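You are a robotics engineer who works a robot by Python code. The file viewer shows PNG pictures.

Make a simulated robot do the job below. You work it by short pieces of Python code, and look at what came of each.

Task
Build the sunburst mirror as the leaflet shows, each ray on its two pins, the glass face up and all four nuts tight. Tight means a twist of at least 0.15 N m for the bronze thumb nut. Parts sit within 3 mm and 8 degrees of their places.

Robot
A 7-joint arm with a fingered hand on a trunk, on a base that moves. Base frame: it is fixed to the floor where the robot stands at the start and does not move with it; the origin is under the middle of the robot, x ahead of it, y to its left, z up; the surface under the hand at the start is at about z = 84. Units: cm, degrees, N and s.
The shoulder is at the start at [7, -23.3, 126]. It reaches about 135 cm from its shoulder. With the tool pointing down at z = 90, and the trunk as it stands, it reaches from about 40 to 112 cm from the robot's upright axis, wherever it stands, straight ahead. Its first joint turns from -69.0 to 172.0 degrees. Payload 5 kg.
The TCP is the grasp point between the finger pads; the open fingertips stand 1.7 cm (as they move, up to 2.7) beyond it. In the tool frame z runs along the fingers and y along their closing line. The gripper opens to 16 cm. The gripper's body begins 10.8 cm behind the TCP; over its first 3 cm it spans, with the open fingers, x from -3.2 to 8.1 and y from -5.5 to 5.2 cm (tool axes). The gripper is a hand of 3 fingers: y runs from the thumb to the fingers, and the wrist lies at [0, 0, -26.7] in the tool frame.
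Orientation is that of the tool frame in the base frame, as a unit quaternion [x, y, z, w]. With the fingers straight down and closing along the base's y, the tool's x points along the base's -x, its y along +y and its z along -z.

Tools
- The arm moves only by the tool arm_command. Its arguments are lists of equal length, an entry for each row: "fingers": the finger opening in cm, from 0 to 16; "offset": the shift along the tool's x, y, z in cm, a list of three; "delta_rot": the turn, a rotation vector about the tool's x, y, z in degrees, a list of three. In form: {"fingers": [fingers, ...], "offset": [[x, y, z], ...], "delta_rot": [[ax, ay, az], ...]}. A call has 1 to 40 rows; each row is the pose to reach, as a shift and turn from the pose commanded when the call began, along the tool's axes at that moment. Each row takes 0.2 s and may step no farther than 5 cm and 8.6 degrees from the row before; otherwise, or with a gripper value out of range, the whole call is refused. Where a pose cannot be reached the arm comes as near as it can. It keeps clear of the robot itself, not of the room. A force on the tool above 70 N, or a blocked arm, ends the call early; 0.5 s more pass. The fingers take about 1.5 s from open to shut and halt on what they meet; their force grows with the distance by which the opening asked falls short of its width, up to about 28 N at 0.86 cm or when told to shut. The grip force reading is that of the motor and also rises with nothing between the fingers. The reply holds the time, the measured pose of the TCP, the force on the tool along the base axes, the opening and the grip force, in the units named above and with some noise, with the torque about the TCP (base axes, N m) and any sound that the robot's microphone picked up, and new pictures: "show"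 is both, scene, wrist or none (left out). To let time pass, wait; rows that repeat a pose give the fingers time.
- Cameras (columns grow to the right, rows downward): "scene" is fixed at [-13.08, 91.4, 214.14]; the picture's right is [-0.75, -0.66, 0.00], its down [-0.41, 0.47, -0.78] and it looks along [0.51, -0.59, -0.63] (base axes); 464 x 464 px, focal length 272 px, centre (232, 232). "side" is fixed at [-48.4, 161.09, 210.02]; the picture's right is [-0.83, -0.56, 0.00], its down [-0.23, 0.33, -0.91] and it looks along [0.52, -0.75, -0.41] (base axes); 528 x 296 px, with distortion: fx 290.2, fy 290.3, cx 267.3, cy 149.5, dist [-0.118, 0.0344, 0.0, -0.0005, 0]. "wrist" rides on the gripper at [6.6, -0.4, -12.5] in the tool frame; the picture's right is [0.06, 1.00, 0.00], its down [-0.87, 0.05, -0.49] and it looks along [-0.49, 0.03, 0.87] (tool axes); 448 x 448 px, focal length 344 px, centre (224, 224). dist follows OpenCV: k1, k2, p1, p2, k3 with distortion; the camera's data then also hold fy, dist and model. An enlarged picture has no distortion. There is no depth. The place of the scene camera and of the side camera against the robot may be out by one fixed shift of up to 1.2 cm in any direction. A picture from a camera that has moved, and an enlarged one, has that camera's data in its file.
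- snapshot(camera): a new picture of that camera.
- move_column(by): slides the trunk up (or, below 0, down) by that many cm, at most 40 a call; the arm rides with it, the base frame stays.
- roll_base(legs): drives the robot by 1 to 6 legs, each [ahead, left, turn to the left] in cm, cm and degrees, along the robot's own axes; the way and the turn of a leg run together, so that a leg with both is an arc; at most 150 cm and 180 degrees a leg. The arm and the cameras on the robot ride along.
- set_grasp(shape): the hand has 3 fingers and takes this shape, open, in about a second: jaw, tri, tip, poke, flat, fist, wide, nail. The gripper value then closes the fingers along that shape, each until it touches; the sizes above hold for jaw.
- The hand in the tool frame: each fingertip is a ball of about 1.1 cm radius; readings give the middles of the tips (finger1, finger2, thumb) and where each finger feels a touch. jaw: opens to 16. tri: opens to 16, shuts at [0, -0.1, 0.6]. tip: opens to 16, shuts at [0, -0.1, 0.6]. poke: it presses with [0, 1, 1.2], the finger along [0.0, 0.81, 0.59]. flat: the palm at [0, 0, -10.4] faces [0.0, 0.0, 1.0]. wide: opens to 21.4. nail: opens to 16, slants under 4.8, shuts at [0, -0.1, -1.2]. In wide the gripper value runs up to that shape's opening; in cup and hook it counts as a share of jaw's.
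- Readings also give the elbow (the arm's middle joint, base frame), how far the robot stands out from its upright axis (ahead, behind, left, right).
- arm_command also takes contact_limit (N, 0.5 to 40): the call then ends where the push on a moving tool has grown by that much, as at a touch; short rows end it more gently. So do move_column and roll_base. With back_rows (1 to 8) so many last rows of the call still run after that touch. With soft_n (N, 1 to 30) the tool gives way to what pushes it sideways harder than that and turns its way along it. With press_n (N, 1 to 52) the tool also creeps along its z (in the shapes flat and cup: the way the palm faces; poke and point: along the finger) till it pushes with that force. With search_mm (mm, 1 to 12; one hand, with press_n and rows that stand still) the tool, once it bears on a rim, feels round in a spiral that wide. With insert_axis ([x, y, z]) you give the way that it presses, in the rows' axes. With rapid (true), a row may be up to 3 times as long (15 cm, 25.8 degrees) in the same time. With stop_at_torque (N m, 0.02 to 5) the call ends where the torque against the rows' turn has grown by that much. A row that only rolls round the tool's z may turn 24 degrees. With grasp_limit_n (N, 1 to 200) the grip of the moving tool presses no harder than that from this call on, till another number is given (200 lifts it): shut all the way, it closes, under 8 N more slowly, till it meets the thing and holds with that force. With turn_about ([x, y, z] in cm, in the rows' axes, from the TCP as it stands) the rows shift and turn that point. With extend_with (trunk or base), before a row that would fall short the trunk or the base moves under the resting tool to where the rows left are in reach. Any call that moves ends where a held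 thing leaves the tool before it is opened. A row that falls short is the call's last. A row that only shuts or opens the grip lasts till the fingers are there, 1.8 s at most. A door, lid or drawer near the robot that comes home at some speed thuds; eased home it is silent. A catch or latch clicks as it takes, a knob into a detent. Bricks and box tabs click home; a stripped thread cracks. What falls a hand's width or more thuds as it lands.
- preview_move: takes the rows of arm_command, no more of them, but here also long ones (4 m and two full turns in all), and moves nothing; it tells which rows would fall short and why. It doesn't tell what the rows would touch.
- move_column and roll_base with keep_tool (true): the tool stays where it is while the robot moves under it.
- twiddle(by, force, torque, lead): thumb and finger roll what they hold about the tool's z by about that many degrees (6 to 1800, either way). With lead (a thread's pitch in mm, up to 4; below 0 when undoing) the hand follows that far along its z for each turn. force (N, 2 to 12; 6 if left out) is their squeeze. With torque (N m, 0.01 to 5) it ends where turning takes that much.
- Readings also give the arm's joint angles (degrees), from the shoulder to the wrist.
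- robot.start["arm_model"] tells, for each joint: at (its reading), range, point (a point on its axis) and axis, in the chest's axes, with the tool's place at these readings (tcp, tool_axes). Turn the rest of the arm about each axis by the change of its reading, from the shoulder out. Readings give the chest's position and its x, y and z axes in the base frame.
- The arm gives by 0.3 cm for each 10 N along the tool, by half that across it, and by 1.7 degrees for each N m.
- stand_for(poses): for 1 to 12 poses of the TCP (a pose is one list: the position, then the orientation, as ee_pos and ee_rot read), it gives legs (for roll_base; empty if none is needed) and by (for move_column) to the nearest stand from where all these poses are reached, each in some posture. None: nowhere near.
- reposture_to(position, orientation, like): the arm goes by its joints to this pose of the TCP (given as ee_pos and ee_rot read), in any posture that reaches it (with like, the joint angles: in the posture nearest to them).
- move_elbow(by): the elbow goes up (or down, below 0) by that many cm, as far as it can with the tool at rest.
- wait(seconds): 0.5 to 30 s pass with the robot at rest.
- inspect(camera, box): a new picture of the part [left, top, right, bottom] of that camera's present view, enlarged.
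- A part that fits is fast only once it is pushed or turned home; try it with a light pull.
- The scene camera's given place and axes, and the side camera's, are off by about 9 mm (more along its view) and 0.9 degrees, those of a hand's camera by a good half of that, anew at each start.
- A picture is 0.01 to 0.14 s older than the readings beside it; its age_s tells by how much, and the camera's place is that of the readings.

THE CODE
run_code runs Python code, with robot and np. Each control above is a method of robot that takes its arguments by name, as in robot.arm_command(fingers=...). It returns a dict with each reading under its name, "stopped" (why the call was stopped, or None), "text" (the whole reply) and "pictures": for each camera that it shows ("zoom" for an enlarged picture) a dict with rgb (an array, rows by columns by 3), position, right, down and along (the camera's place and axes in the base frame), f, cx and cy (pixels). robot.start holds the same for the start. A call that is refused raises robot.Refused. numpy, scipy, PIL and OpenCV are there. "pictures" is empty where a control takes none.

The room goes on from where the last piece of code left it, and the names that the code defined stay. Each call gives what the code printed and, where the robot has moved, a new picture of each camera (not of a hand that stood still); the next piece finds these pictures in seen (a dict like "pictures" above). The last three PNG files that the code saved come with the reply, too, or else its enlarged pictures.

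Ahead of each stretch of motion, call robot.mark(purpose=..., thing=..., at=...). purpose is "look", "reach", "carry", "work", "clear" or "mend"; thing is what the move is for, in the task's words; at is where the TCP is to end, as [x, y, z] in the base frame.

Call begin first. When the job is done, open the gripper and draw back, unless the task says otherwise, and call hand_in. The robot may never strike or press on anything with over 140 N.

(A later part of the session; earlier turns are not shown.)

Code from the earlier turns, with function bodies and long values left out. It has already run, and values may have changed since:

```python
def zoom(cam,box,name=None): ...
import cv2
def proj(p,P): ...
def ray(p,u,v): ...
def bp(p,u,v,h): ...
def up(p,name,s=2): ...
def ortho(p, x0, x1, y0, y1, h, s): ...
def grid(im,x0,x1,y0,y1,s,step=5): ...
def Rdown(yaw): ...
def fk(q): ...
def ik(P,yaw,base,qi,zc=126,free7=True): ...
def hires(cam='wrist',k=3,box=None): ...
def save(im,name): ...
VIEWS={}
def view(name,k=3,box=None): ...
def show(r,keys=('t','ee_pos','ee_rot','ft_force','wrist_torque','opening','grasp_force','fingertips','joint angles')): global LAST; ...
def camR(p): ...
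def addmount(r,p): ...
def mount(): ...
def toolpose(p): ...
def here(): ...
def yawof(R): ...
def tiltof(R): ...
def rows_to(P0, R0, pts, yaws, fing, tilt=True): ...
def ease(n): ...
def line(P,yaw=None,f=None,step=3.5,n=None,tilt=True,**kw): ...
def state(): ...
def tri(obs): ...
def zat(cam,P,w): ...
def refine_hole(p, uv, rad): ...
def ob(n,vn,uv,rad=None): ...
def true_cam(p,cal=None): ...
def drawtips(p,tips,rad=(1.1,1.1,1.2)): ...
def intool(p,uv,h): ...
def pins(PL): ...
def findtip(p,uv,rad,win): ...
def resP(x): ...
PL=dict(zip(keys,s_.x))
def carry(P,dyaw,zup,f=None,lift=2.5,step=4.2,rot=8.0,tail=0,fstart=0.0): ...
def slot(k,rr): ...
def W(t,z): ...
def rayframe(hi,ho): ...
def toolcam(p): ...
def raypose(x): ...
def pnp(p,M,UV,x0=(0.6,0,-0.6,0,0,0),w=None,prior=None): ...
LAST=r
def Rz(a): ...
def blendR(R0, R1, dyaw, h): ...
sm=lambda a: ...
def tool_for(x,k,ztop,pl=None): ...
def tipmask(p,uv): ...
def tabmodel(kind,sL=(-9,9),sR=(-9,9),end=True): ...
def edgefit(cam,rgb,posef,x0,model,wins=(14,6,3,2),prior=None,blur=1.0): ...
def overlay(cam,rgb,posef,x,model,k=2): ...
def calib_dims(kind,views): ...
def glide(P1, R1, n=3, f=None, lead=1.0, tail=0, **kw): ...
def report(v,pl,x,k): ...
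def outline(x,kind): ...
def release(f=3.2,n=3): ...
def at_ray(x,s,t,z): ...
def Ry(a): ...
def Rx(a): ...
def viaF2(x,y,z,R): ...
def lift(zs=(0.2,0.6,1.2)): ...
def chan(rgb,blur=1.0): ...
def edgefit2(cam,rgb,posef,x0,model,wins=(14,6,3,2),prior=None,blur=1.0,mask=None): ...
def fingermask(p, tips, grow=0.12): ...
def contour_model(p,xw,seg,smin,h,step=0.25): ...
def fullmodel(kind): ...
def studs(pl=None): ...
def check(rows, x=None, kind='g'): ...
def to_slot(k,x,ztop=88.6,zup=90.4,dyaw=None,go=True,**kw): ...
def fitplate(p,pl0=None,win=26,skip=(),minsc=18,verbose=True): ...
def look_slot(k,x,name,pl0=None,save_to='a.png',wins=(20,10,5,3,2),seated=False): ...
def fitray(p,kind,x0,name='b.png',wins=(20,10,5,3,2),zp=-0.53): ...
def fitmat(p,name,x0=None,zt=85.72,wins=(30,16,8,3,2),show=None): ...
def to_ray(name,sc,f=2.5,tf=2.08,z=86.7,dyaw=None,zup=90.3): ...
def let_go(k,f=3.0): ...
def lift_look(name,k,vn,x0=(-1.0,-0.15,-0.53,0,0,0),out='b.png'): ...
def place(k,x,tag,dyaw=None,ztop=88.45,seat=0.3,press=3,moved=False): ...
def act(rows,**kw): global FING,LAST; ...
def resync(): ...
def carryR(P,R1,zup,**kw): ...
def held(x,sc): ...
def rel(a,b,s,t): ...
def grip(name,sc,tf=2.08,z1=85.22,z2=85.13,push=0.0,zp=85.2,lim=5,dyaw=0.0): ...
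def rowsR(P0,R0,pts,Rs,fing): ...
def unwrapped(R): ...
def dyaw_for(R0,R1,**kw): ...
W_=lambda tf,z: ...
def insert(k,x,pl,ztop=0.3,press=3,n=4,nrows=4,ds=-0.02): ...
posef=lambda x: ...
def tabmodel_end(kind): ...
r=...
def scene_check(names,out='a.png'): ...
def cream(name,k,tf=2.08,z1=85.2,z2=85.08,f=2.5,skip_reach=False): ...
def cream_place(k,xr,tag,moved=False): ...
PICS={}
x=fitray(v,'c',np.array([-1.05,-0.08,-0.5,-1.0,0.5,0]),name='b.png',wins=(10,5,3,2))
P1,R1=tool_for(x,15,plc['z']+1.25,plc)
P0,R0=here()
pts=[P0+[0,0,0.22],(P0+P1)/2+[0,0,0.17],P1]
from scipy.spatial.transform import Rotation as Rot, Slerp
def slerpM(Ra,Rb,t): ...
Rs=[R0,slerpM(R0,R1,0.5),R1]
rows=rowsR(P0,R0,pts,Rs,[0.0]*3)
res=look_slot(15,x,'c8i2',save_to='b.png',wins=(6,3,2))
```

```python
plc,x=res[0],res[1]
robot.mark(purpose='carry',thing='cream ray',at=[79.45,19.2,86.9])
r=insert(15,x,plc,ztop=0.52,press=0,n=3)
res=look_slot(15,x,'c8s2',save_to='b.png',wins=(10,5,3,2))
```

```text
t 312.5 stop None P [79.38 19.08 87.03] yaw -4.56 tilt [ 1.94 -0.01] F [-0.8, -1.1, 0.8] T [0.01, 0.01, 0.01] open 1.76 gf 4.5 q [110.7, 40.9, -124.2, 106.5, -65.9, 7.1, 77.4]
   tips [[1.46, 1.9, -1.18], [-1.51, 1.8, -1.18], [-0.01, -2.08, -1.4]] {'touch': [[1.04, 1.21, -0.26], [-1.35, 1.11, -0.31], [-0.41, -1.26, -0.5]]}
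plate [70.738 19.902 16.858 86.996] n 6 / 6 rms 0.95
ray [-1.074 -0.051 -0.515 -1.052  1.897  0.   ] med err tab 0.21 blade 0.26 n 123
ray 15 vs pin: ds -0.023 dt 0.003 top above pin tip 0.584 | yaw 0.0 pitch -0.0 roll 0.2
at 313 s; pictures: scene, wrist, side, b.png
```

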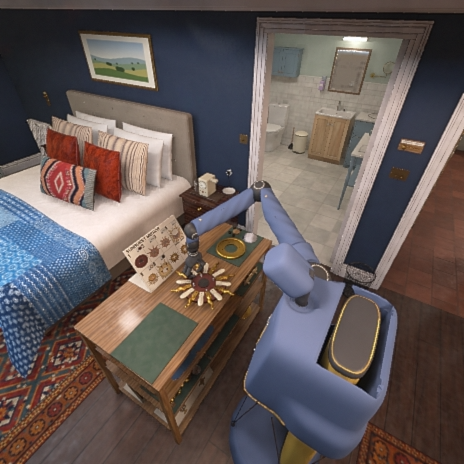

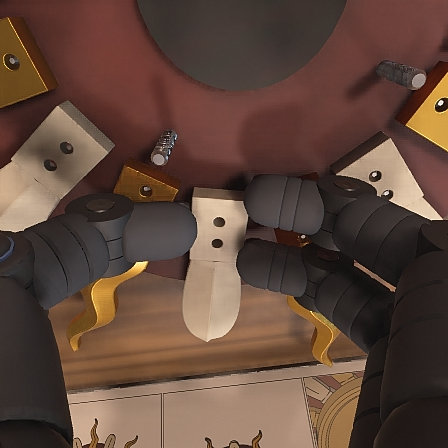

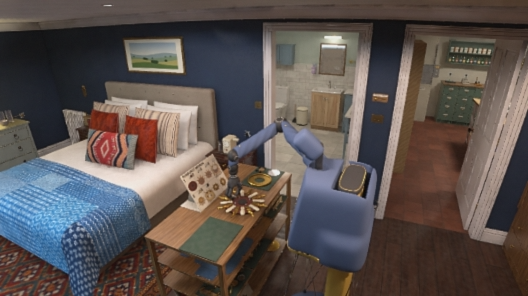

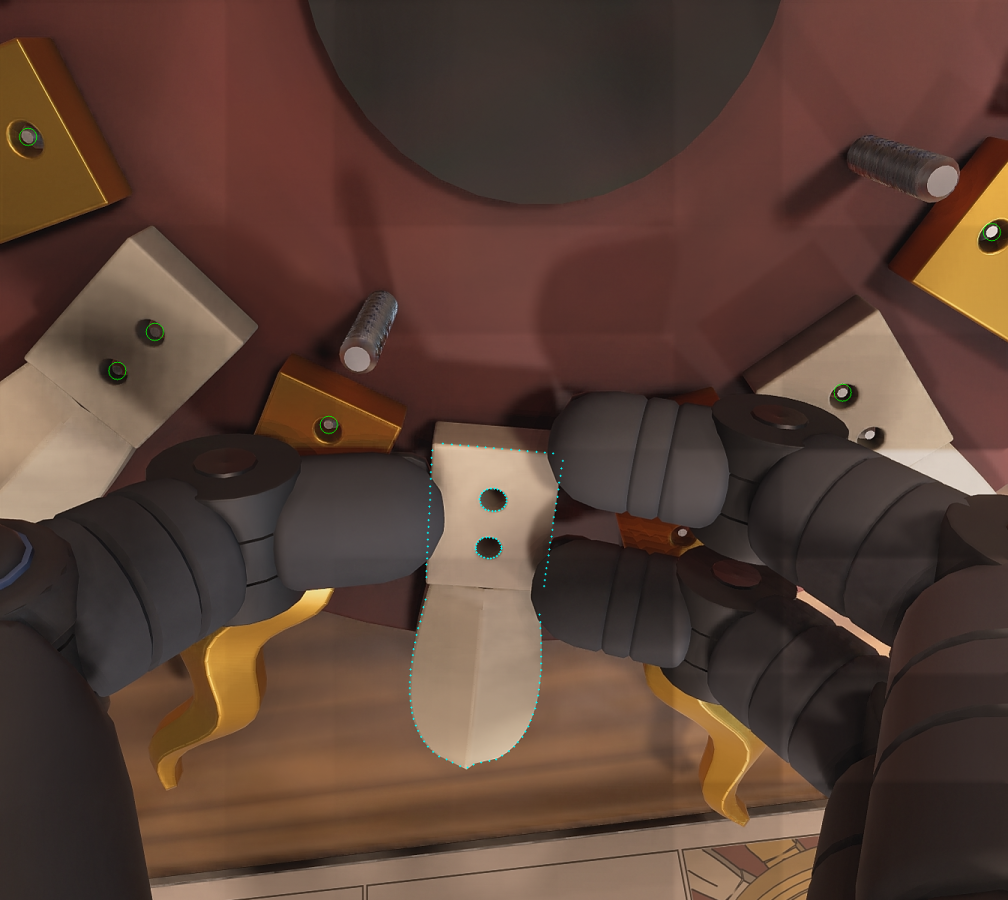

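```python
x=res[1]
let_go(15,2.5)
v=view('c8r',3)
plc,obs=fitplate(v,None)
x2=fitray(v,'c',x+np.array([0,0,0.7,0,0,0]),name='a.png',zp=x[2]+0.75)
report(v,plc,x2,15)
p=PICS['scR']; save(p['rgb'],'b.png'); print(p['rgb'].shape)
save(PICS['scL']['rgb'],'c.png')
```

```text
plate [70.82  19.932 16.989 86.85 ] n 7 / 7 rms 0.65
ray [-1.013 -0.055  0.22   1.031  1.954  0.   ] med err tab 0.21 blade 0.26 n 151
ray 15 vs pin: ds -0.010 dt 0.005 top above pin tip 0.107 | yaw 2.1 pitch 0.1 roll -0.0
(464, 464, 3)
at 314 s; pictures: scene, wrist, side, a.png, b.png, c.png
```

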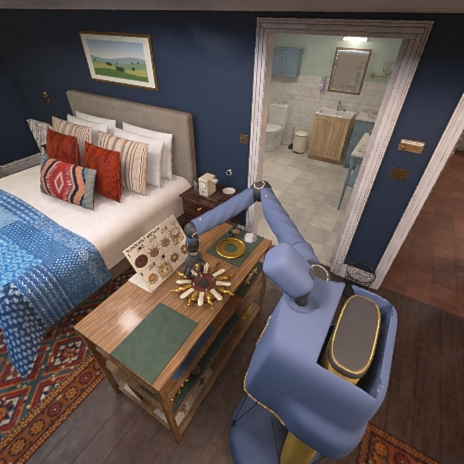

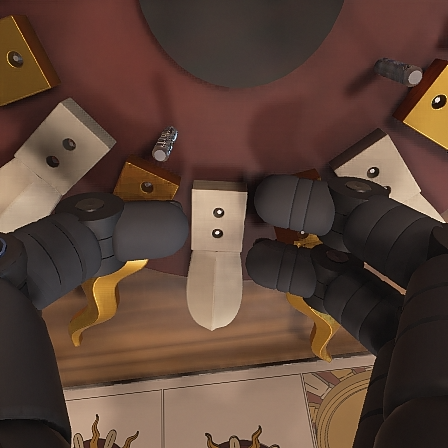

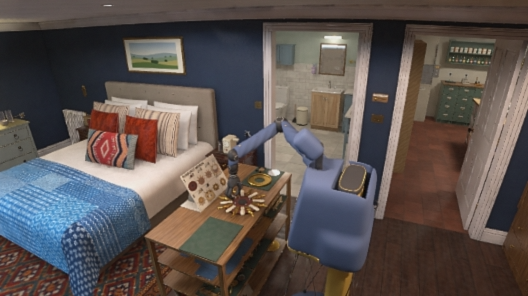

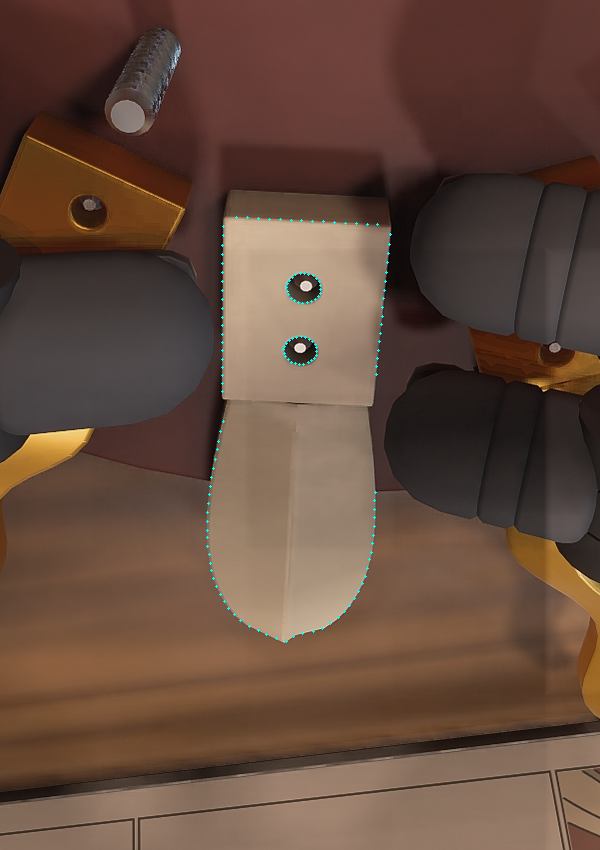

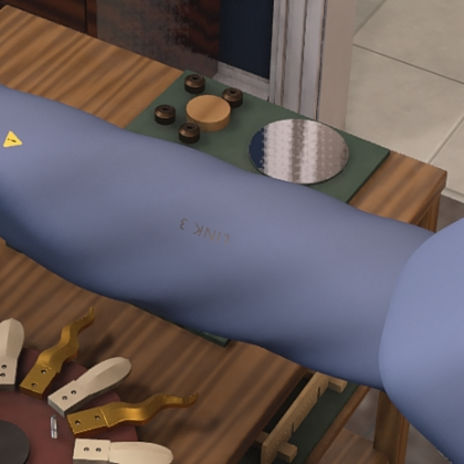

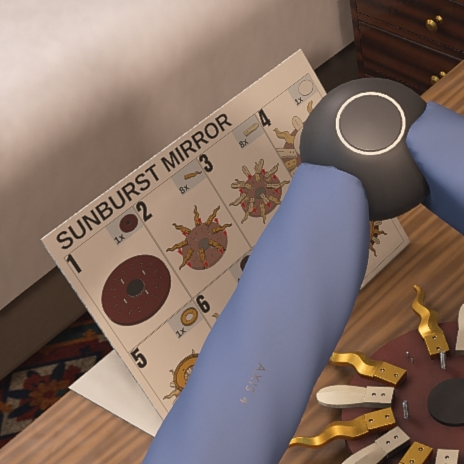

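```python
PICS['R1']=zoom('scene',[205,215,275,285])
PICS['R2']=zoom('side',[240,155,300,205])
print(PICS['R2']['rgb'].shape)
def big(p,name,s=2):
    im=p['rgb'] if isinstance(p,dict) else p
    save(cv2.resize(im,None,fx=s,fy=s,interpolation=cv2.INTER_CUBIC),name)
big(PICS['R1'],'a.png',2.4); big(PICS['R2'],'b.png',2.2)
v=VIEWS['start']; print(v['rgb'].shape, toolpose(v))
save(cv2.resize(v['rgb'],(1100,1100),interpolation=cv2.INTER_AREA),'c.png')
```

```text
(296, 528, 3)
(1344, 1344, 3) (array([ 78.7  , -14.818, 107.741]), array([[-1.   ,  0.001, -0.001],
       [ 0.001,  1.   ,  0.001],
       [ 0.001,  0.001, -1.   ]]))
at 314 s; pictures: a.png, b.png, c.png
```

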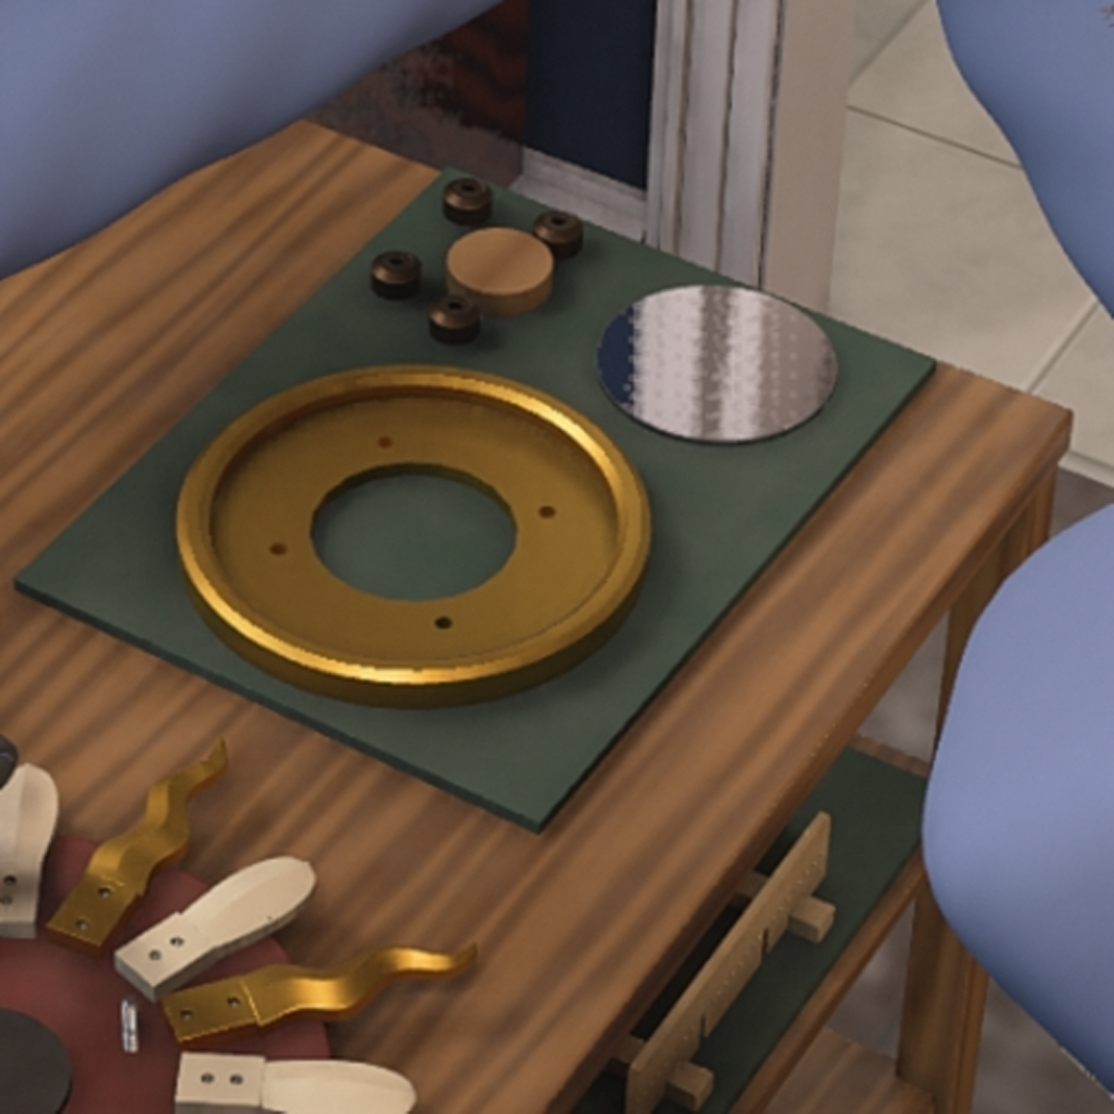

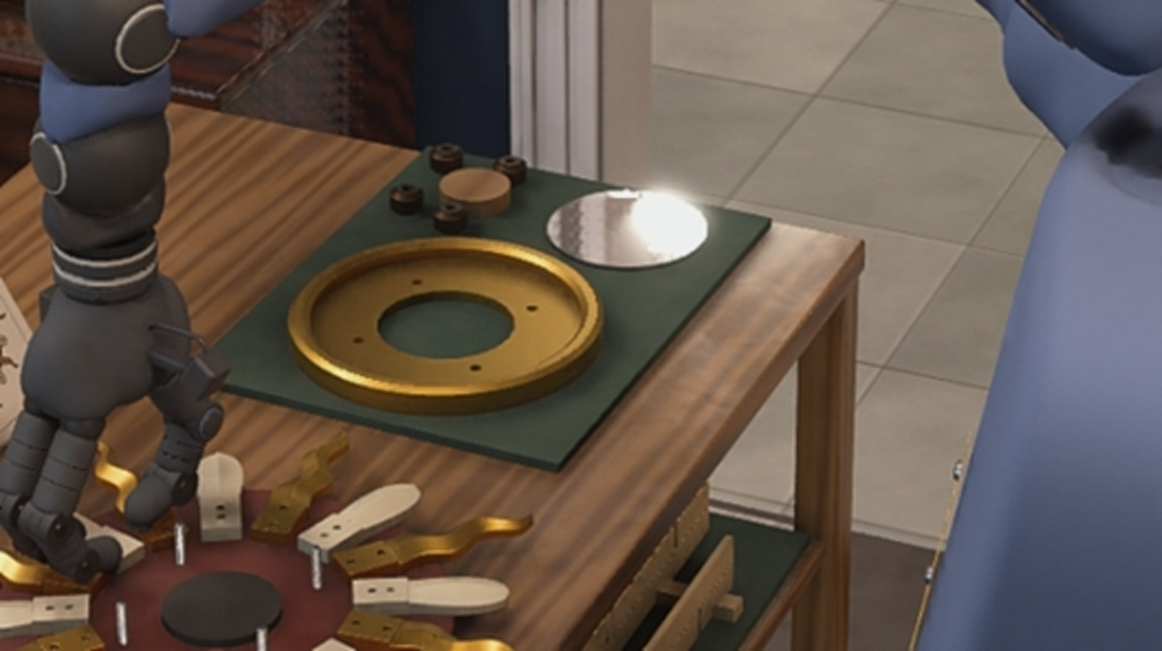

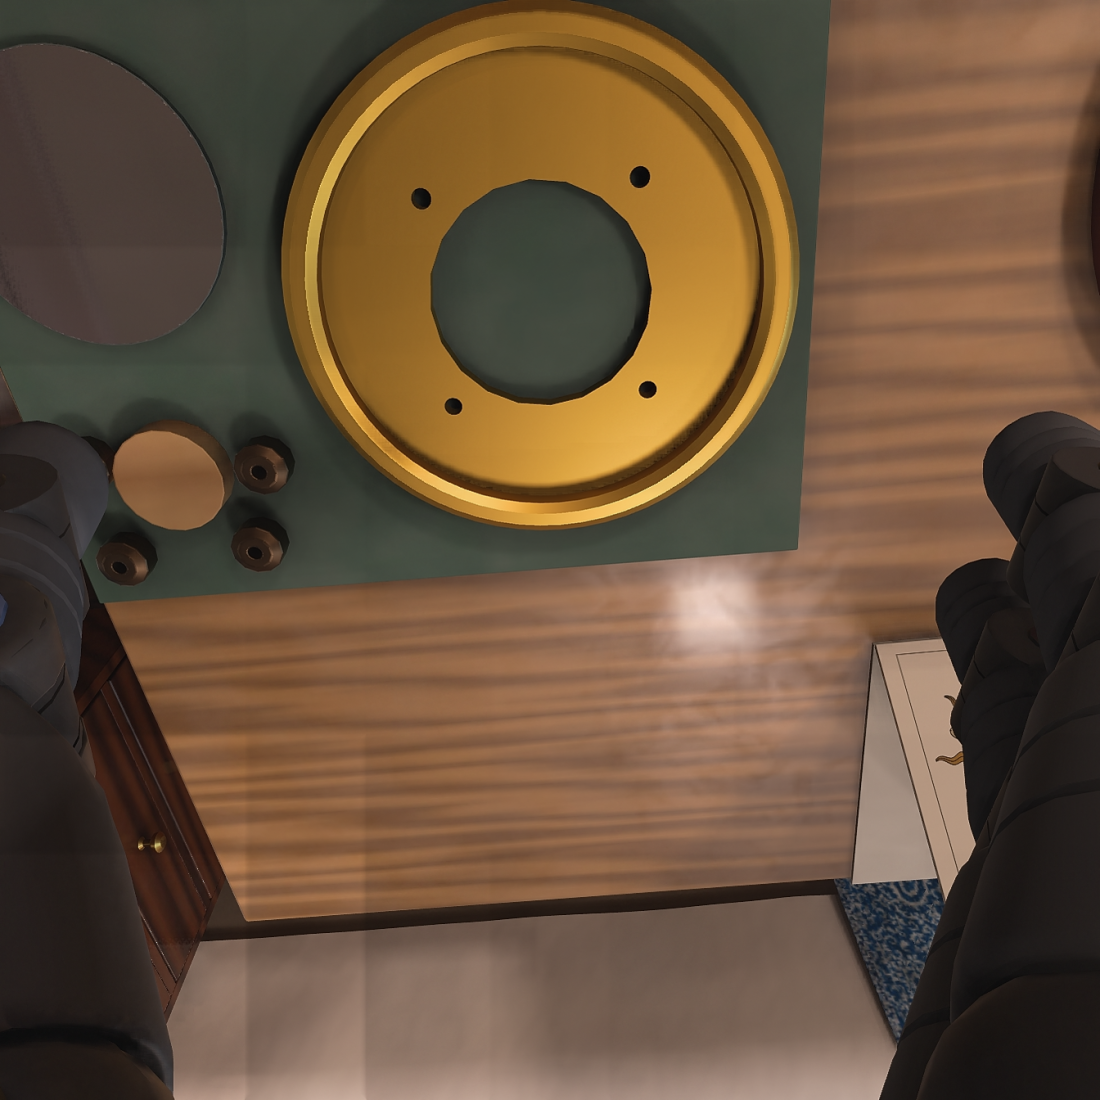

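```python
v=VIEWS['start']; c=true_cam(v); s=1344/1100
holes=np.array([[421,198.5],[640,176.5],[647.5,389.5],[453,406]])*s
H=[refine_hole(v,h,12) for h in holes]
print(H)
im=v['rgb']
save(cv2.resize(im[0:760,0:420],None,fx=1.6,fy=1.6,interpolation=cv2.INTER_CUBIC),'a.png')
g=(255*(im[0:760,0:420]/255.)**0.5).astype(np.uint8)
save(cv2.resize(g,None,fx=1.6,fy=1.6,interpolation=cv2.INTER_CUBIC),'b.png')
p=zoom('scene',[238,226,262,250]); big(p,'c.png',2)
```

```text
[(array([514.714, 242.949]), (23.894250869750977, 26.6099796295166)), (array([781.898, 216.355]), (24.137836456298828, 27.018335342407227)), (array([791.375, 476.042]), (20.699806213378906, 21.943294525146484)), (array([554.135, 496.591]), (19.962406158447266, 21.90566062927246))]
at 314 s; pictures: a.png, b.png, c.png
```

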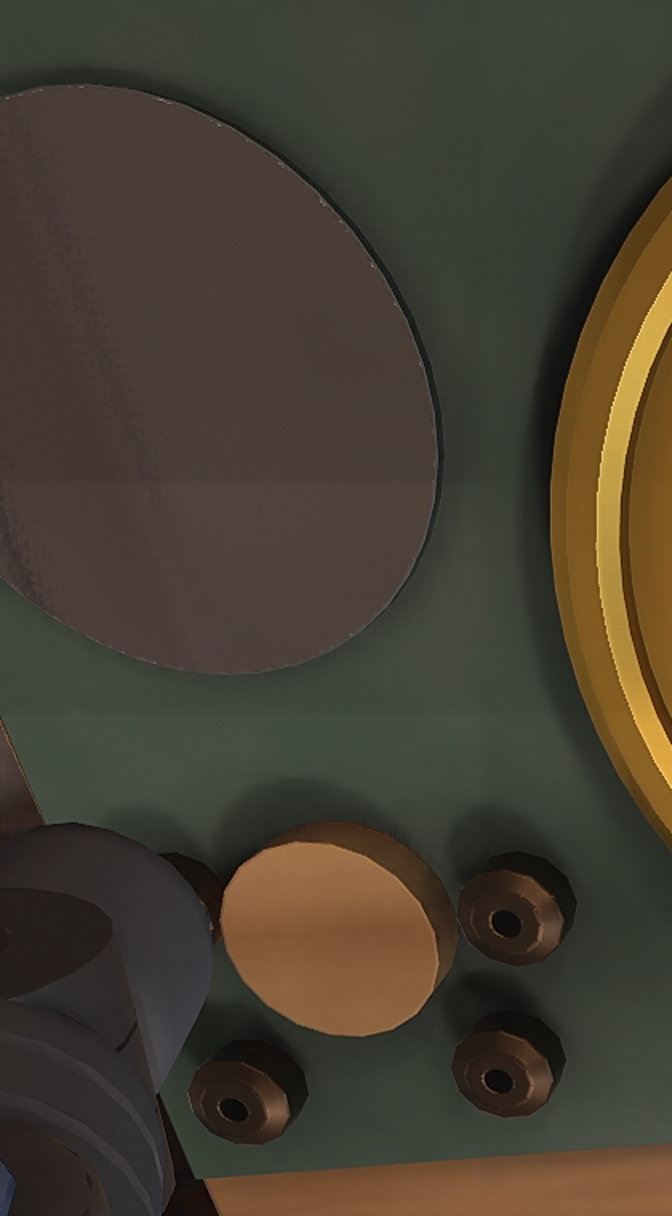

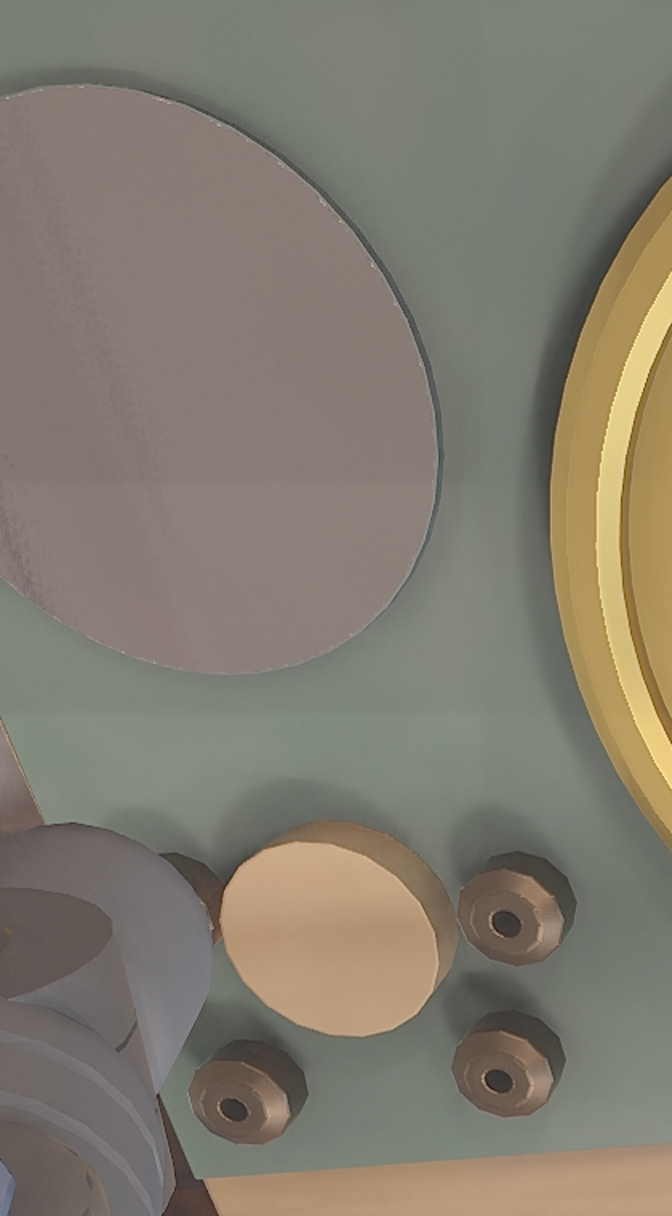

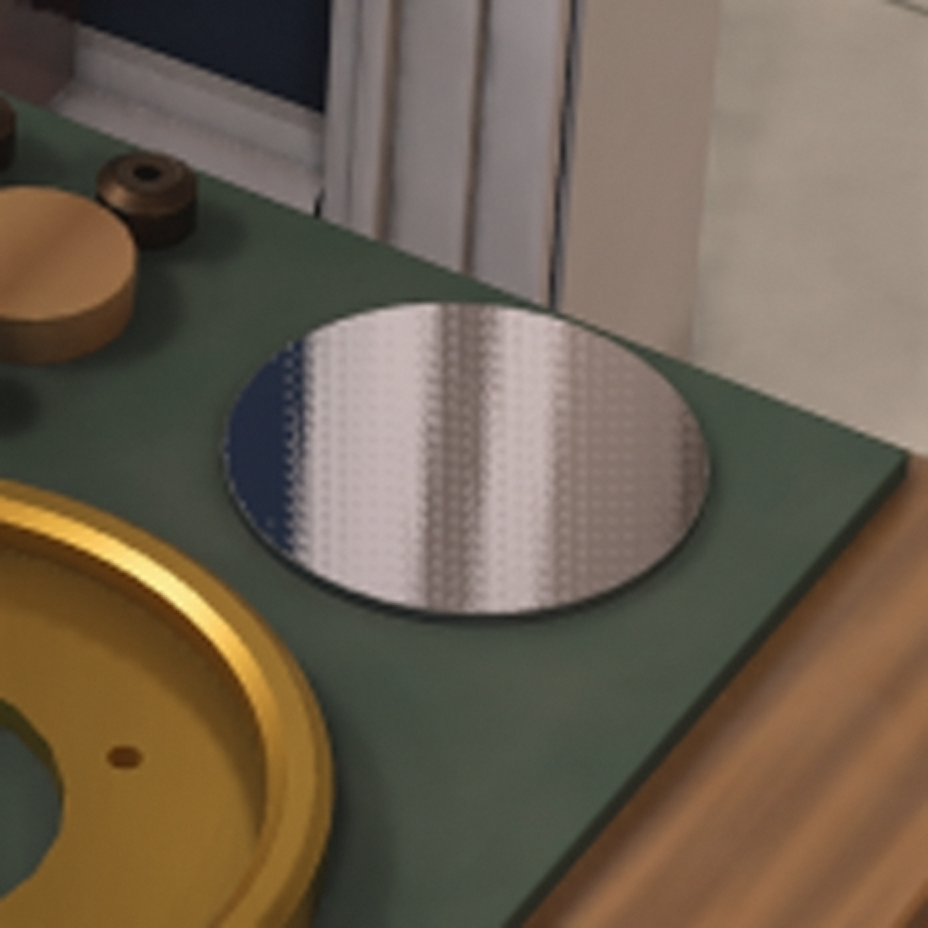

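```python
from scipy.optimize import least_squares
v=VIEWS['start']; c=true_cam(v)
uv=np.array([h[0] for h in H])
def fh(x):
    cx,cy,z,ph=x
    P=np.array([[cx+6*np.cos(np.radians(ph+90*i)),cy+6*np.sin(np.radians(ph+90*i)),z] for i in range(4)])
    return P
for h in (85.0,85.5,86):
    B=np.array([bp(c,u,w,h) for u,w in uv]); print(h,B.mean(0),np.linalg.norm(B-B.mean(0),axis=1),np.degrees(np.arctan2(*(B-B.mean(0))[:,1::-1].T)))
print(type(proj(c,np.array([80,-15,85.]))), proj(c,np.array([80,-15,85.])))
# mat corners in start view
for nm,(u,w) in {'far-left':(797,549),'far-right':(105,603)}.items():
    print(nm,bp(c,u*s,w*s,84.74))
# glass outline points in start view (from 1.6x crop)
gp=np.array([[80,85],[160,100],[240,135],[320,197],[375,265],[415,345],[437,450],[428,540],[390,605],[320,655],[230,674],[130,655],[50,617],[0,577]])/1.6
def circfit(B):
    f=lambda x:np.hypot(B[:,0]-x[0],B[:,1]-x[1])-x[2]
    r=least_squares(f,[*B[:,:2].mean(0),5]); return r.x,np.abs(r.fun).max()
for h in (85.1,85.5,86,86.5):
    print(h,circfit(np.array([bp(c,u,w,h) for u,w in gp])))
print('studs r',[np.hypot(*(np.array(a)[:2]-[PL['cx'],PL['cy']])) for a in studs()], studs())
```

```text
85.0 [ 80.005 -15.038  85.   ] [6.136 6.139 6.142 6.142] [-125.695  144.433   54.335  -35.625]
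85.5 [ 79.887 -15.039  85.5  ] [6.051 6.054 6.057 6.057] [-125.695  144.433   54.335  -35.625]
86 [ 79.769 -15.04   86.   ] [5.965 5.968 5.972 5.971] [-125.695  144.433   54.335  -35.625]
<class 'numpy.ndarray'> [661.633 365.776]
far-left [91.263 -1.605 84.74 ]
far-right [ 97.047 -36.383  84.74 ]
85.1 (array([ 77.693, -33.501,   5.564]), np.float64(0.05916690266494751))
85.5 (array([ 77.624, -33.296,   5.502]), np.float64(0.058506753148868995))
86 (array([ 77.537, -33.04 ,   5.424]), np.float64(0.05768156623952159))
86.5 (array([ 77.451, -32.783,   5.347]), np.float64(0.05685637934495169))
studs r [np.float64(5.999999999999998), np.float64(6.0), np.float64(5.999999999999998), np.float64(5.999999999999998)] [[73.681 25.225]
 [65.565 22.751]
 [68.039 14.635]
 [76.155 17.109]]
at 314 s; pictures: none, as the robot has not moved
```

```python
zf=85.8
FH=np.array([bp(c,u,w,zf) for u,w in uv]); print(FH)
p1=PICS['R1']; p2=PICS['R2']
# pixel coords in a.png (2.4x) and b.png (2.2x) of the earlier call
def un(q,s): return (np.array(q,float)+0.5)/s-0.5
sc_h=un([[547,512],[443,623],[278,548],[385,441]],2.4)   # order as FH? check
sd_h=un([[532,308],[475,368],[358,341],[417,282]],2.2)
print(np.array([bp(p1,u,w,zf) for u,w in sc_h])); print(np.array([bp(p2,u,w,zf) for u,w in sd_h]))
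sc_c=un([[15,582],[445,168],[935,362],[541,825]],2.4)
sd_c=un([[429,148],[771,218],[558,464]],2.2)
print(np.array([bp(p1,u,w,84.74) for u,w in sc_c])); print(np.array([bp(p2,u,w,84.74) for u,w in sd_c]))
```

```text
[[ 76.316 -19.912  85.8  ]
 [ 74.933 -11.548  85.8  ]
 [ 83.318 -10.161  85.8  ]
 [ 84.698 -18.538  85.8  ]]
[[ 77.264 -19.341  85.8  ]
 [ 76.035 -10.945  85.8  ]
 [ 84.601  -9.766  85.8  ]
 [ 85.831 -18.183  85.8  ]]
[[ 75.27  -18.255  85.8  ]
 [ 73.9    -9.792  85.8  ]
 [ 82.188  -8.29   85.8  ]
 [ 83.63  -16.787  85.8  ]]
[[ 92.56   -1.394  84.74 ]
 [ 98.033 -36.273  84.74 ]
 [ 71.167 -40.116  84.74 ]
 [ 65.812  -5.374  84.74 ]]
[[ 95.7   -34.764  84.74 ]
 [ 69.696 -39.622  84.74 ]
 [ 63.956  -4.664  84.74 ]]
at 314 s; pictures: none, as the robot has not moved
```

```python
def shifted(p,d):
    q=dict(p); q['position']=np.array(p['position'])+d; return q
d1=(FH-np.array([bp(p1,u,w,zf) for u,w in sc_h])).mean(0); d2=(FH-np.array([bp(p2,u,w,zf) for u,w in sd_h])).mean(0)
# better: rotate camera about its centre (small) + fit
def fitcam(p,P,UV):
    def mk(x):
        R=Rot.from_rotvec(x[:3]).as_matrix(); q=dict(p)
        for k in ('right','down','along'): q[k]=R@np.array(p[k])
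        q['position']=np.array(p['position'])+x[3:]; return q
    f=lambda x:np.r_[np.concatenate([proj(mk(x),a)-b for a,b in zip(P,UV)]),x[:3]/np.radians(1)*0.3,x[3:]/1.5*0.3]
    r=least_squares(f,np.zeros(6)); print(np.degrees(r.x[:3]),r.x[3:],np.abs(r.fun[:-6]).max()); return mk(r.x)
MC=np.array([[91.263,-1.605,84.74],[97.047,-36.383,84.74]])
q1=fitcam(p1,np.r_[FH,MC],np.r_[sc_h,sc_c[:2]]); q2=fitcam(p2,np.r_[FH,MC[1:]],np.r_[sd_h,sd_c[:1]])
g1=un([[598,358],[612,322],[650,296],[700,285],[760,292],[810,318],[836,366],[820,408],[780,432],[725,440],[660,428],[615,398]],2.4)
g2=un([[547,228],[565,204],[620,191],[700,215],[707,233],[685,257],[630,266],[570,254]],2.2)
for h in (85.0,85.2,85.5,86,86.5):
    print(h,circfit(np.array([bp(c,u,w,h) for u,w in gp]))[0],circfit(np.array([bp(q1,u,w,h) for u,w in g1]))[0],circfit(np.array([bp(q2,u,w,h) for u,w in g2]))[0])
# nuts top holes
nw=np.array([[506,922],[499,1081],[234,1108]])/1.6
n1=un([[455,306],[396,261],[468,187],[559,221]],2.4)
for i in range(3): print(tri([(c,*nw[i]),(q1,*n1[i])]))
print(bp(q1,*n1[3],86.5))
print('puck',tri([(c,330/1.6,938/1.6),(q1,*un([500,261],2.4))]))
```

```text
[-0.004  0.674  0.698] [-1.025 -1.439  1.296] 0.7041539386826372
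[ 0.281 -0.441  0.494] [-1.403 -3.428 -0.124] 0.3824442757597808
85.0 [ 77.71  -33.553   5.58 ] [ 77.743 -33.796   5.553] [ 78.056 -33.924   5.524]
85.2 [ 77.675 -33.45    5.549] [ 77.602 -33.606   5.545] [ 77.851 -33.617   5.515]
85.5 [ 77.624 -33.296   5.502] [ 77.391 -33.322   5.532] [ 77.544 -33.157   5.502]
86 [ 77.537 -33.04    5.424] [ 77.039 -32.847   5.511] [ 77.032 -32.39    5.48 ]
86.5 [ 77.451 -32.783   5.347] [ 76.686 -32.373   5.489] [ 76.521 -31.623   5.457]
Traceback (most recent call last):
  File "code91", line 21, in <module>
    for i in range(3): print(tri([(c,*nw[i]),(q1,*n1[i])]))
                             ~~~^^^^^^^^^^^^^^^^^^^^^^^^^^
  File "code10", line 3, in tri
    for p,uv in obs:
        ^^^^
ValueError: too many values to unpack (expected 2)
at 314 s; pictures: none, as the robot has not moved
```

```python
for i in range(3): print('nut',tri([(c,nw[i]),(q1,n1[i])]))
print('nut4',bp(q1,*n1[3],86.6))
print('puck',tri([(c,(330/1.6,938/1.6)),(q1,un([500,261],2.4))]))
print('mat corners scene',np.array([bp(q1,u,w,84.74) for u,w in sc_c]))
print('mat corners side',np.array([bp(q2,u,w,84.74) for u,w in sd_c]))
print('table corner',bp(q1,*un([1072,411],2.4),84.25),bp(q2,*un([864,239],2.2),84.25), 'near edge',bp(q1,*un([535,1110],2.4),84.25))
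S=seen['scene']
print('wall foot',bp(S,345,272,0),bp(S,400,297,0),bp(S,255,245,0))
print(list(VIEWS.keys())[:30])
print(LAST['text'])
```

```text
nut (array([ 88.103, -27.081,  86.603]), [0.3, 0.2])
nut (array([ 92.35 , -27.667,  86.613]), [0.4, 0.2])
nut (array([ 93.582, -34.173,  86.637]), [0.5, 0.3])
nut4 [ 88.692 -35.181  86.6  ]
puck (array([ 88.975, -31.29 ,  86.302]), [0.9, 0.3])
mat corners scene [[ 91.179  -1.601  84.74 ]
 [ 97.024 -36.366  84.74 ]
 [ 70.414 -40.852  84.74 ]
 [ 64.661  -6.141  84.74 ]]
mat corners side [[ 96.992 -36.388  84.74 ]
 [ 70.807 -41.114  84.74 ]
 [ 64.889  -6.424  84.74 ]]
table corner [ 63.967 -42.82   84.25 ] [ 64.323 -42.877  84.25 ] near edge [55.257  5.074 84.25 ]
wall foot [  28.022 -137.179    0.   ] [ -25.585 -140.77     0.   ] [ 126.15  -108.514    0.   ]
['start', 'v1', 'v2', 'v3', 'v4', 'v5', 'v6', 'v7', 'h0', 'h0z', 'v8', 'v9', 'v10', 'v11', 'v12', 'v13', 'v13z', 'h1', 'h2', 'h3', 'h4', 'r1', 'g2a', 'g2b', 'g2c', 'g2d', 'g2e', 'g2f', 'g2g', 'g3a']
t: 314.2
ee_pos: [79.46, 19.15, 87.11]
ee_rot: [0.04, 0.999, 0.0, 0.017]
ft_force: [-0.7, -0.3, -1.3]
wrist_torque: [0.0, 0.02, 0.01]
opening: 2.43
grasp_force: 0.0
shape: nail
fingertips: [[1.45, 2.26, -1.22], [-1.47, 2.15, -1.19], [-0.02, -2.49, -1.34]]
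joint angles: [110.9, 41.0, -124.1, 106.5, -66.1, 7.3, 77.3]
elbow: [58.76, -15.4, 139.51]
joints allow a turn about the tool's z of: [100.0, -250.0]
trunk travel left (down, up): [-64.8, 29.2]
robot x, y, heading: [0.34, 32.71, 9.9]
stands out: [80.6, 28.0, 28.0, 68.2]
chest position: [0.84, 32.57, 125.72]
chest axes: [[0.9849, 0.1732, -0.0046], [-0.1732, 0.9849, 0.0042], [0.0053, -0.0033, 1.0]]
at 314 s; pictures: none, as the robot has not moved
```

```python
ims=[]
for n in ['v3','v4','v5','v6','v7','v8','v9','v10','v11']:
    v=VIEWS[n]; im=v['rgb']; P,R=toolpose(v)
    print(n,im.shape,P.round(2),v.get('tips'))
    im=cv2.resize(im,(448,int(448*im.shape[0]/im.shape[1])),interpolation=cv2.INTER_AREA)
    o=np.zeros((448,448,3),np.uint8); o[:min(448,im.shape[0])]=im[:448]; ims.append(o)
save(np.vstack([np.hstack(ims[i*3:i*3+3]) for i in range(3)]),'a.png')
p=zat('side',LAST['ee_pos']+np.array([0,0,5]),44); big(p,'b.png',2)
```

```text
v3 (1344, 1344, 3) [69.54 45.67 90.43] [[ 1.5   2.9  -1.09]
 [-1.53  2.87 -1.03]
 [-0.01 -3.02 -1.45]]
v4 (1344, 1344, 3) [69.17 45.76 88.58] [[ 1.42  1.99  0.52]
 [-1.43  1.97  0.48]
 [ 0.   -2.18  0.32]]
v5 (900, 900, 3) [69.17 45.76 88.58] [[ 1.42  1.99  0.52]
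 [-1.43  1.97  0.48]
 [ 0.   -2.18  0.32]]
v6 (900, 900, 3) [69.42 45.56 86.84] [[ 1.44  2.53  0.57]
 [-1.47  2.55  0.59]
 [-0.03 -2.6   0.54]]
v7 (900, 900, 3) [69.48 45.66 86.59] [[ 1.51  2.03  0.6 ]
 [-1.48  2.13  0.67]
 [ 0.05 -2.21  0.56]]
v8 (900, 900, 3) [67.86 45.09 86.73] [[ 1.54  2.58  0.73]
 [-1.47  2.58  0.64]
 [ 0.03 -2.71  0.47]]
v9 (900, 900, 3) [67.91 45.19 87.63] [[ 1.5   1.29  0.63]
 [-1.46  1.3   0.72]
 [-0.04 -1.33  0.43]]
v10 (1344, 1344, 3) [69.45 45.04 86.89] [[ 1.49  2.94 -1.24]
 [-1.52  2.99 -1.23]
 [ 0.   -3.36 -1.26]]
v11 (1344, 1344, 3) [70.01 44.41 84.9 ] [[ 1.5   2.48 -1.2 ]
 [-1.54  2.53 -1.27]
 [-0.06 -2.66 -1.27]]
at 314 s; pictures: a.png, b.png
```

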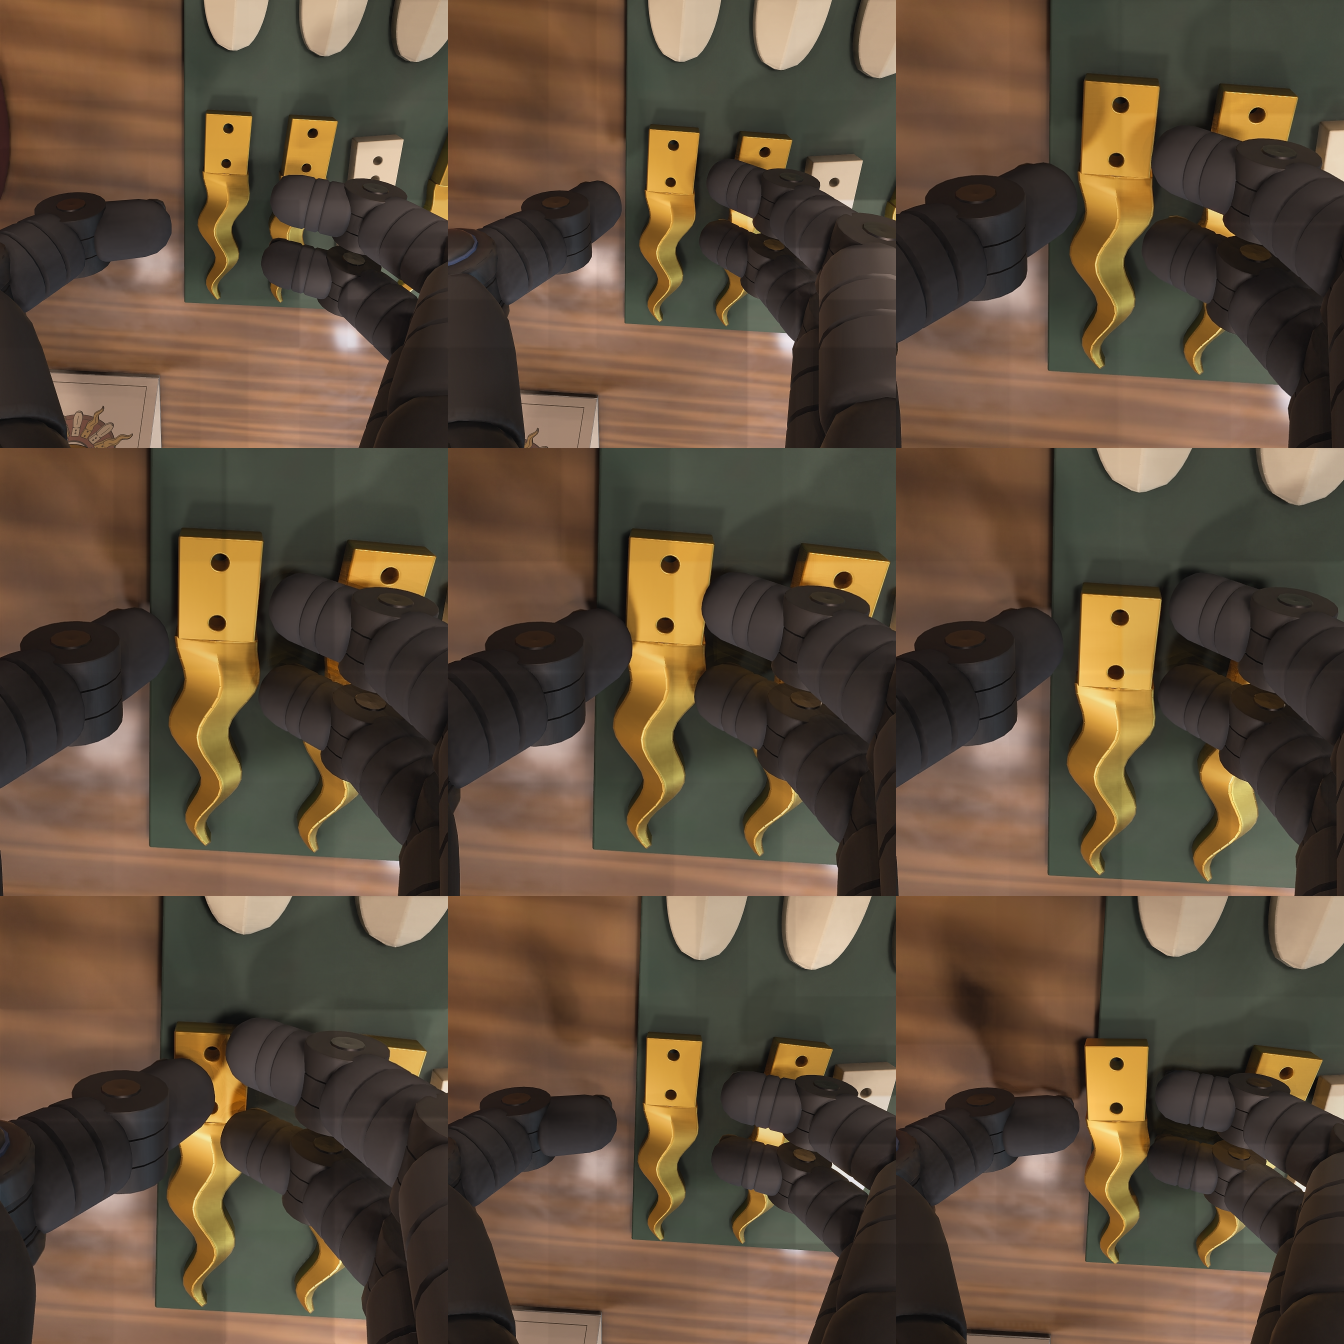

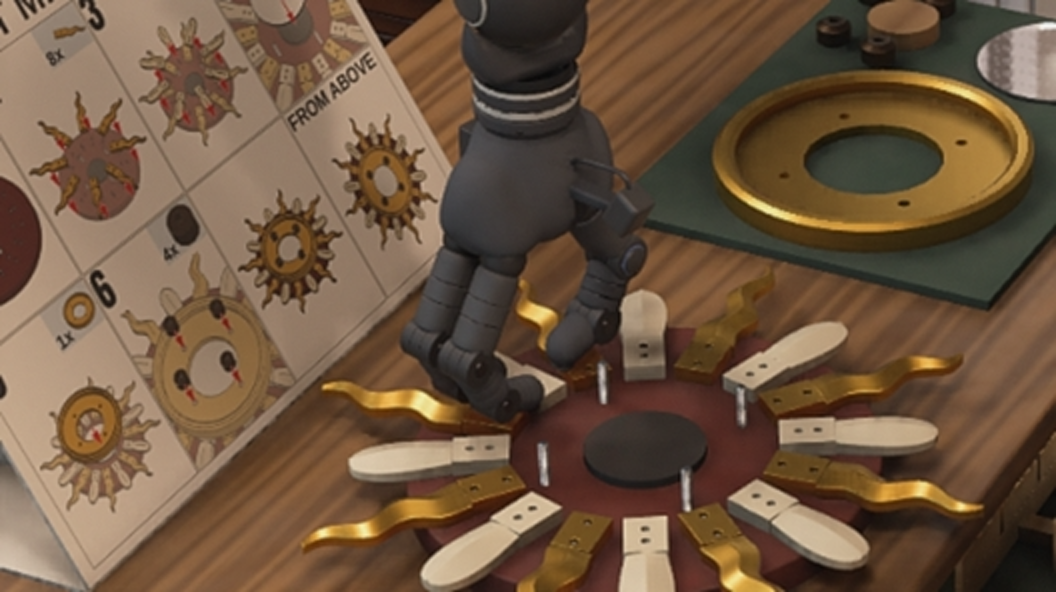

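```python
from scipy.ndimage import map_coordinates, gaussian_filter
def projN(cam,P):
    D=np.asarray(P,float)-np.array(cam['position']); z=D@np.array(cam['along'])
    return np.stack([cam['cx']+cam['f']*(D@np.array(cam['right']))/z, cam['cy']+cam['f']*(D@np.array(cam['down']))/z],-1)
def circ(cx,cy,z,r,a,ta=0,tb=0):
    x=r*np.cos(a); y=r*np.sin(a)
    return np.stack([cx+x,cy+y,z+np.radians(ta)*x+np.radians(tb)*y],-1)
def edges_along(img,uv,nrm,win,pol=0):
    s=np.arange(-win-1,win+1.01,0.5)
    U=uv[:,None,:]+s[None,:,None]*nrm[:,None,:]
    prof=np.stack([map_coordinates(img[...,k],[U[...,1],U[...,0]],order=1,mode='nearest') for k in range(3)],-1)
    d=prof[:,2:]-prof[:,:-2]; g=np.linalg.norm(d,axis=-1); ss=s[1:-1]
    if pol: g=g*(np.sign(d.sum(-1))==pol)
    g2=g*np.exp(-0.5*(ss/(win*1.2))**2)
    i=g2.argmax(1).clip(1,len(ss)-2); k=np.arange(len(i))
    a,b,c_=g[k,i-1],g[k,i],g[k,i+1]; den=a-2*b+c_
    off=np.where(den<-1e-6,0.5*(a-c_)/np.where(den<-1e-6,den,-1),0).clip(-1,1)
    return ss[i]+0.5*off,b
def fitcurves(cam,rgb,model,x0,sig,wins=(25,10,4,2),keep=None,gmin=2.0,name=None,pol=0,scale=None):
    """model(x)->(P,Pnext): points and neighbours along the curve"""
    img=gaussian_filter(np.sqrt(rgb.astype(float)/255)*255,(1,1,0)); x0=np.array(x0,float); x=x0.copy(); sig=np.array(sig,float); Hh,W=rgb.shape[:2]
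    for win in wins:
        P,Q=model(x); uv=projN(cam,P); t=projN(cam,Q)-uv; t/=np.linalg.norm(t,axis=1)[:,None]; n=np.stack([t[:,1],-t[:,0]],1)
        ok=(uv[:,0]>win+2)&(uv[:,0]<W-win-2)&(uv[:,1]>win+2)&(uv[:,1]<Hh-win-2)
        if keep is not None: ok&=keep(P,uv)
        d,g=edges_along(img,uv,n,win,pol); ok&=g>gmin; E=uv+d[:,None]*n
        f=lambda y:np.r_[((projN(cam,model(y)[0])-E)*n).sum(1)[ok],(y-x0)/sig]
        r=least_squares(f,x,loss='cauchy',f_scale=max(0.7,win/8)); x=r.x
    e=np.abs(r.fun[:ok.sum()])
    print('fit',x.round(3),'n',ok.sum(),'med',round(float(np.median(e)),2),'inl',int((e<1).sum()))
    if name:
        im=rgb.copy()
        for (u,w),o in zip(projN(cam,model(x)[0]),ok):
            if abs(u)<5000 and abs(w)<5000: cv2.circle(im,(int(round(u)),int(round(w))),2,(0,255,255) if o else (255,0,0),-1)
        sc=scale or 1008/im.shape[1]; save(cv2.resize(im,None,fx=sc,fy=sc,interpolation=cv2.INTER_AREA),name)
    return x
AA=np.radians(np.arange(0,360,3.))
def glassmodel(x): return circ(x[0],x[1],x[2],x[3],AA,x[4],x[5]),circ(x[0],x[1],x[2],x[3],AA+0.01,x[4],x[5])
xg=fitcurves(c,VIEWS['start']['rgb'],glassmodel,[77.68,-33.5,85.15,5.55,0,0],[1,1,0.001,0.3,.001,.001],wins=(6,3,2))
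MCOR=np.array([70.6,-41.0]); UU=np.array([np.cos(np.radians(9.6)),np.sin(np.radians(9.6))]); WW=np.array([-UU[1],UU[0]])
print('glass u,w',(xg[:2]-MCOR)@UU,(xg[:2]-MCOR)@WW)
rows=carryR(np.array([xg[0],xg[1],88.2]),Rdown(61.5).as_matrix(),93.0,f=12.8)
def show(rows,x=None):
    P0,R0=here()
    for f_,o,d in zip(rows['fingers'],rows['offset'],rows['delta_rot']):
        R=R0@Rot.from_rotvec(np.radians(d)).as_matrix(); print((P0+R0@np.array(o)).round(2),round(yawof(R),1),round(f_,2))
show(rows); print(robot.preview_move(**rows)['text'])
```

```text
fit [ 77.647 -33.494  85.15    5.57    0.     -0.   ] n 82 med 0.19 inl 81
glass u,w 8.199893782614094 6.22561517731778
[79.51 19.   88.36] -4.3 3.45
[79.48 18.24 90.23] -3.3 4.41
[79.42 16.22 92.17] -0.8 5.36
[79.3  12.72 92.93] 3.6 6.31
[79.17  8.67 92.93] 8.7 7.27
[79.04  4.61 92.92] 13.8 8.22
[78.91  0.55 92.92] 18.9 9.18
[78.78 -3.51 92.91] 24.0 10.13
[78.65 -7.57 92.91] 29.1 11.08
[ 78.51 -11.63  92.9 ] 34.2 12.04
[ 78.38 -15.69  92.89] 39.2 12.8
[ 78.25 -19.75  92.89] 44.3 12.8
[ 78.12 -23.8   92.88] 49.4 12.8
[ 77.99 -27.86  92.88] 54.5 12.8
[ 77.87 -31.44  92.8 ] 59.0 12.8
[ 77.82 -33.07  90.75] 61.1 12.8
[ 77.81 -33.45  88.98] 61.6 12.8
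[ 77.81 -33.49  88.07] 61.6 12.8
every row is in reach
fingertips at the last pose, as now bent (base frame): [[74.8, -33.7, 89.6], [76.4, -31.2, 89.5], [79.8, -34.7, 89.7]]
at 314 s; pictures: scene, wrist, side
```

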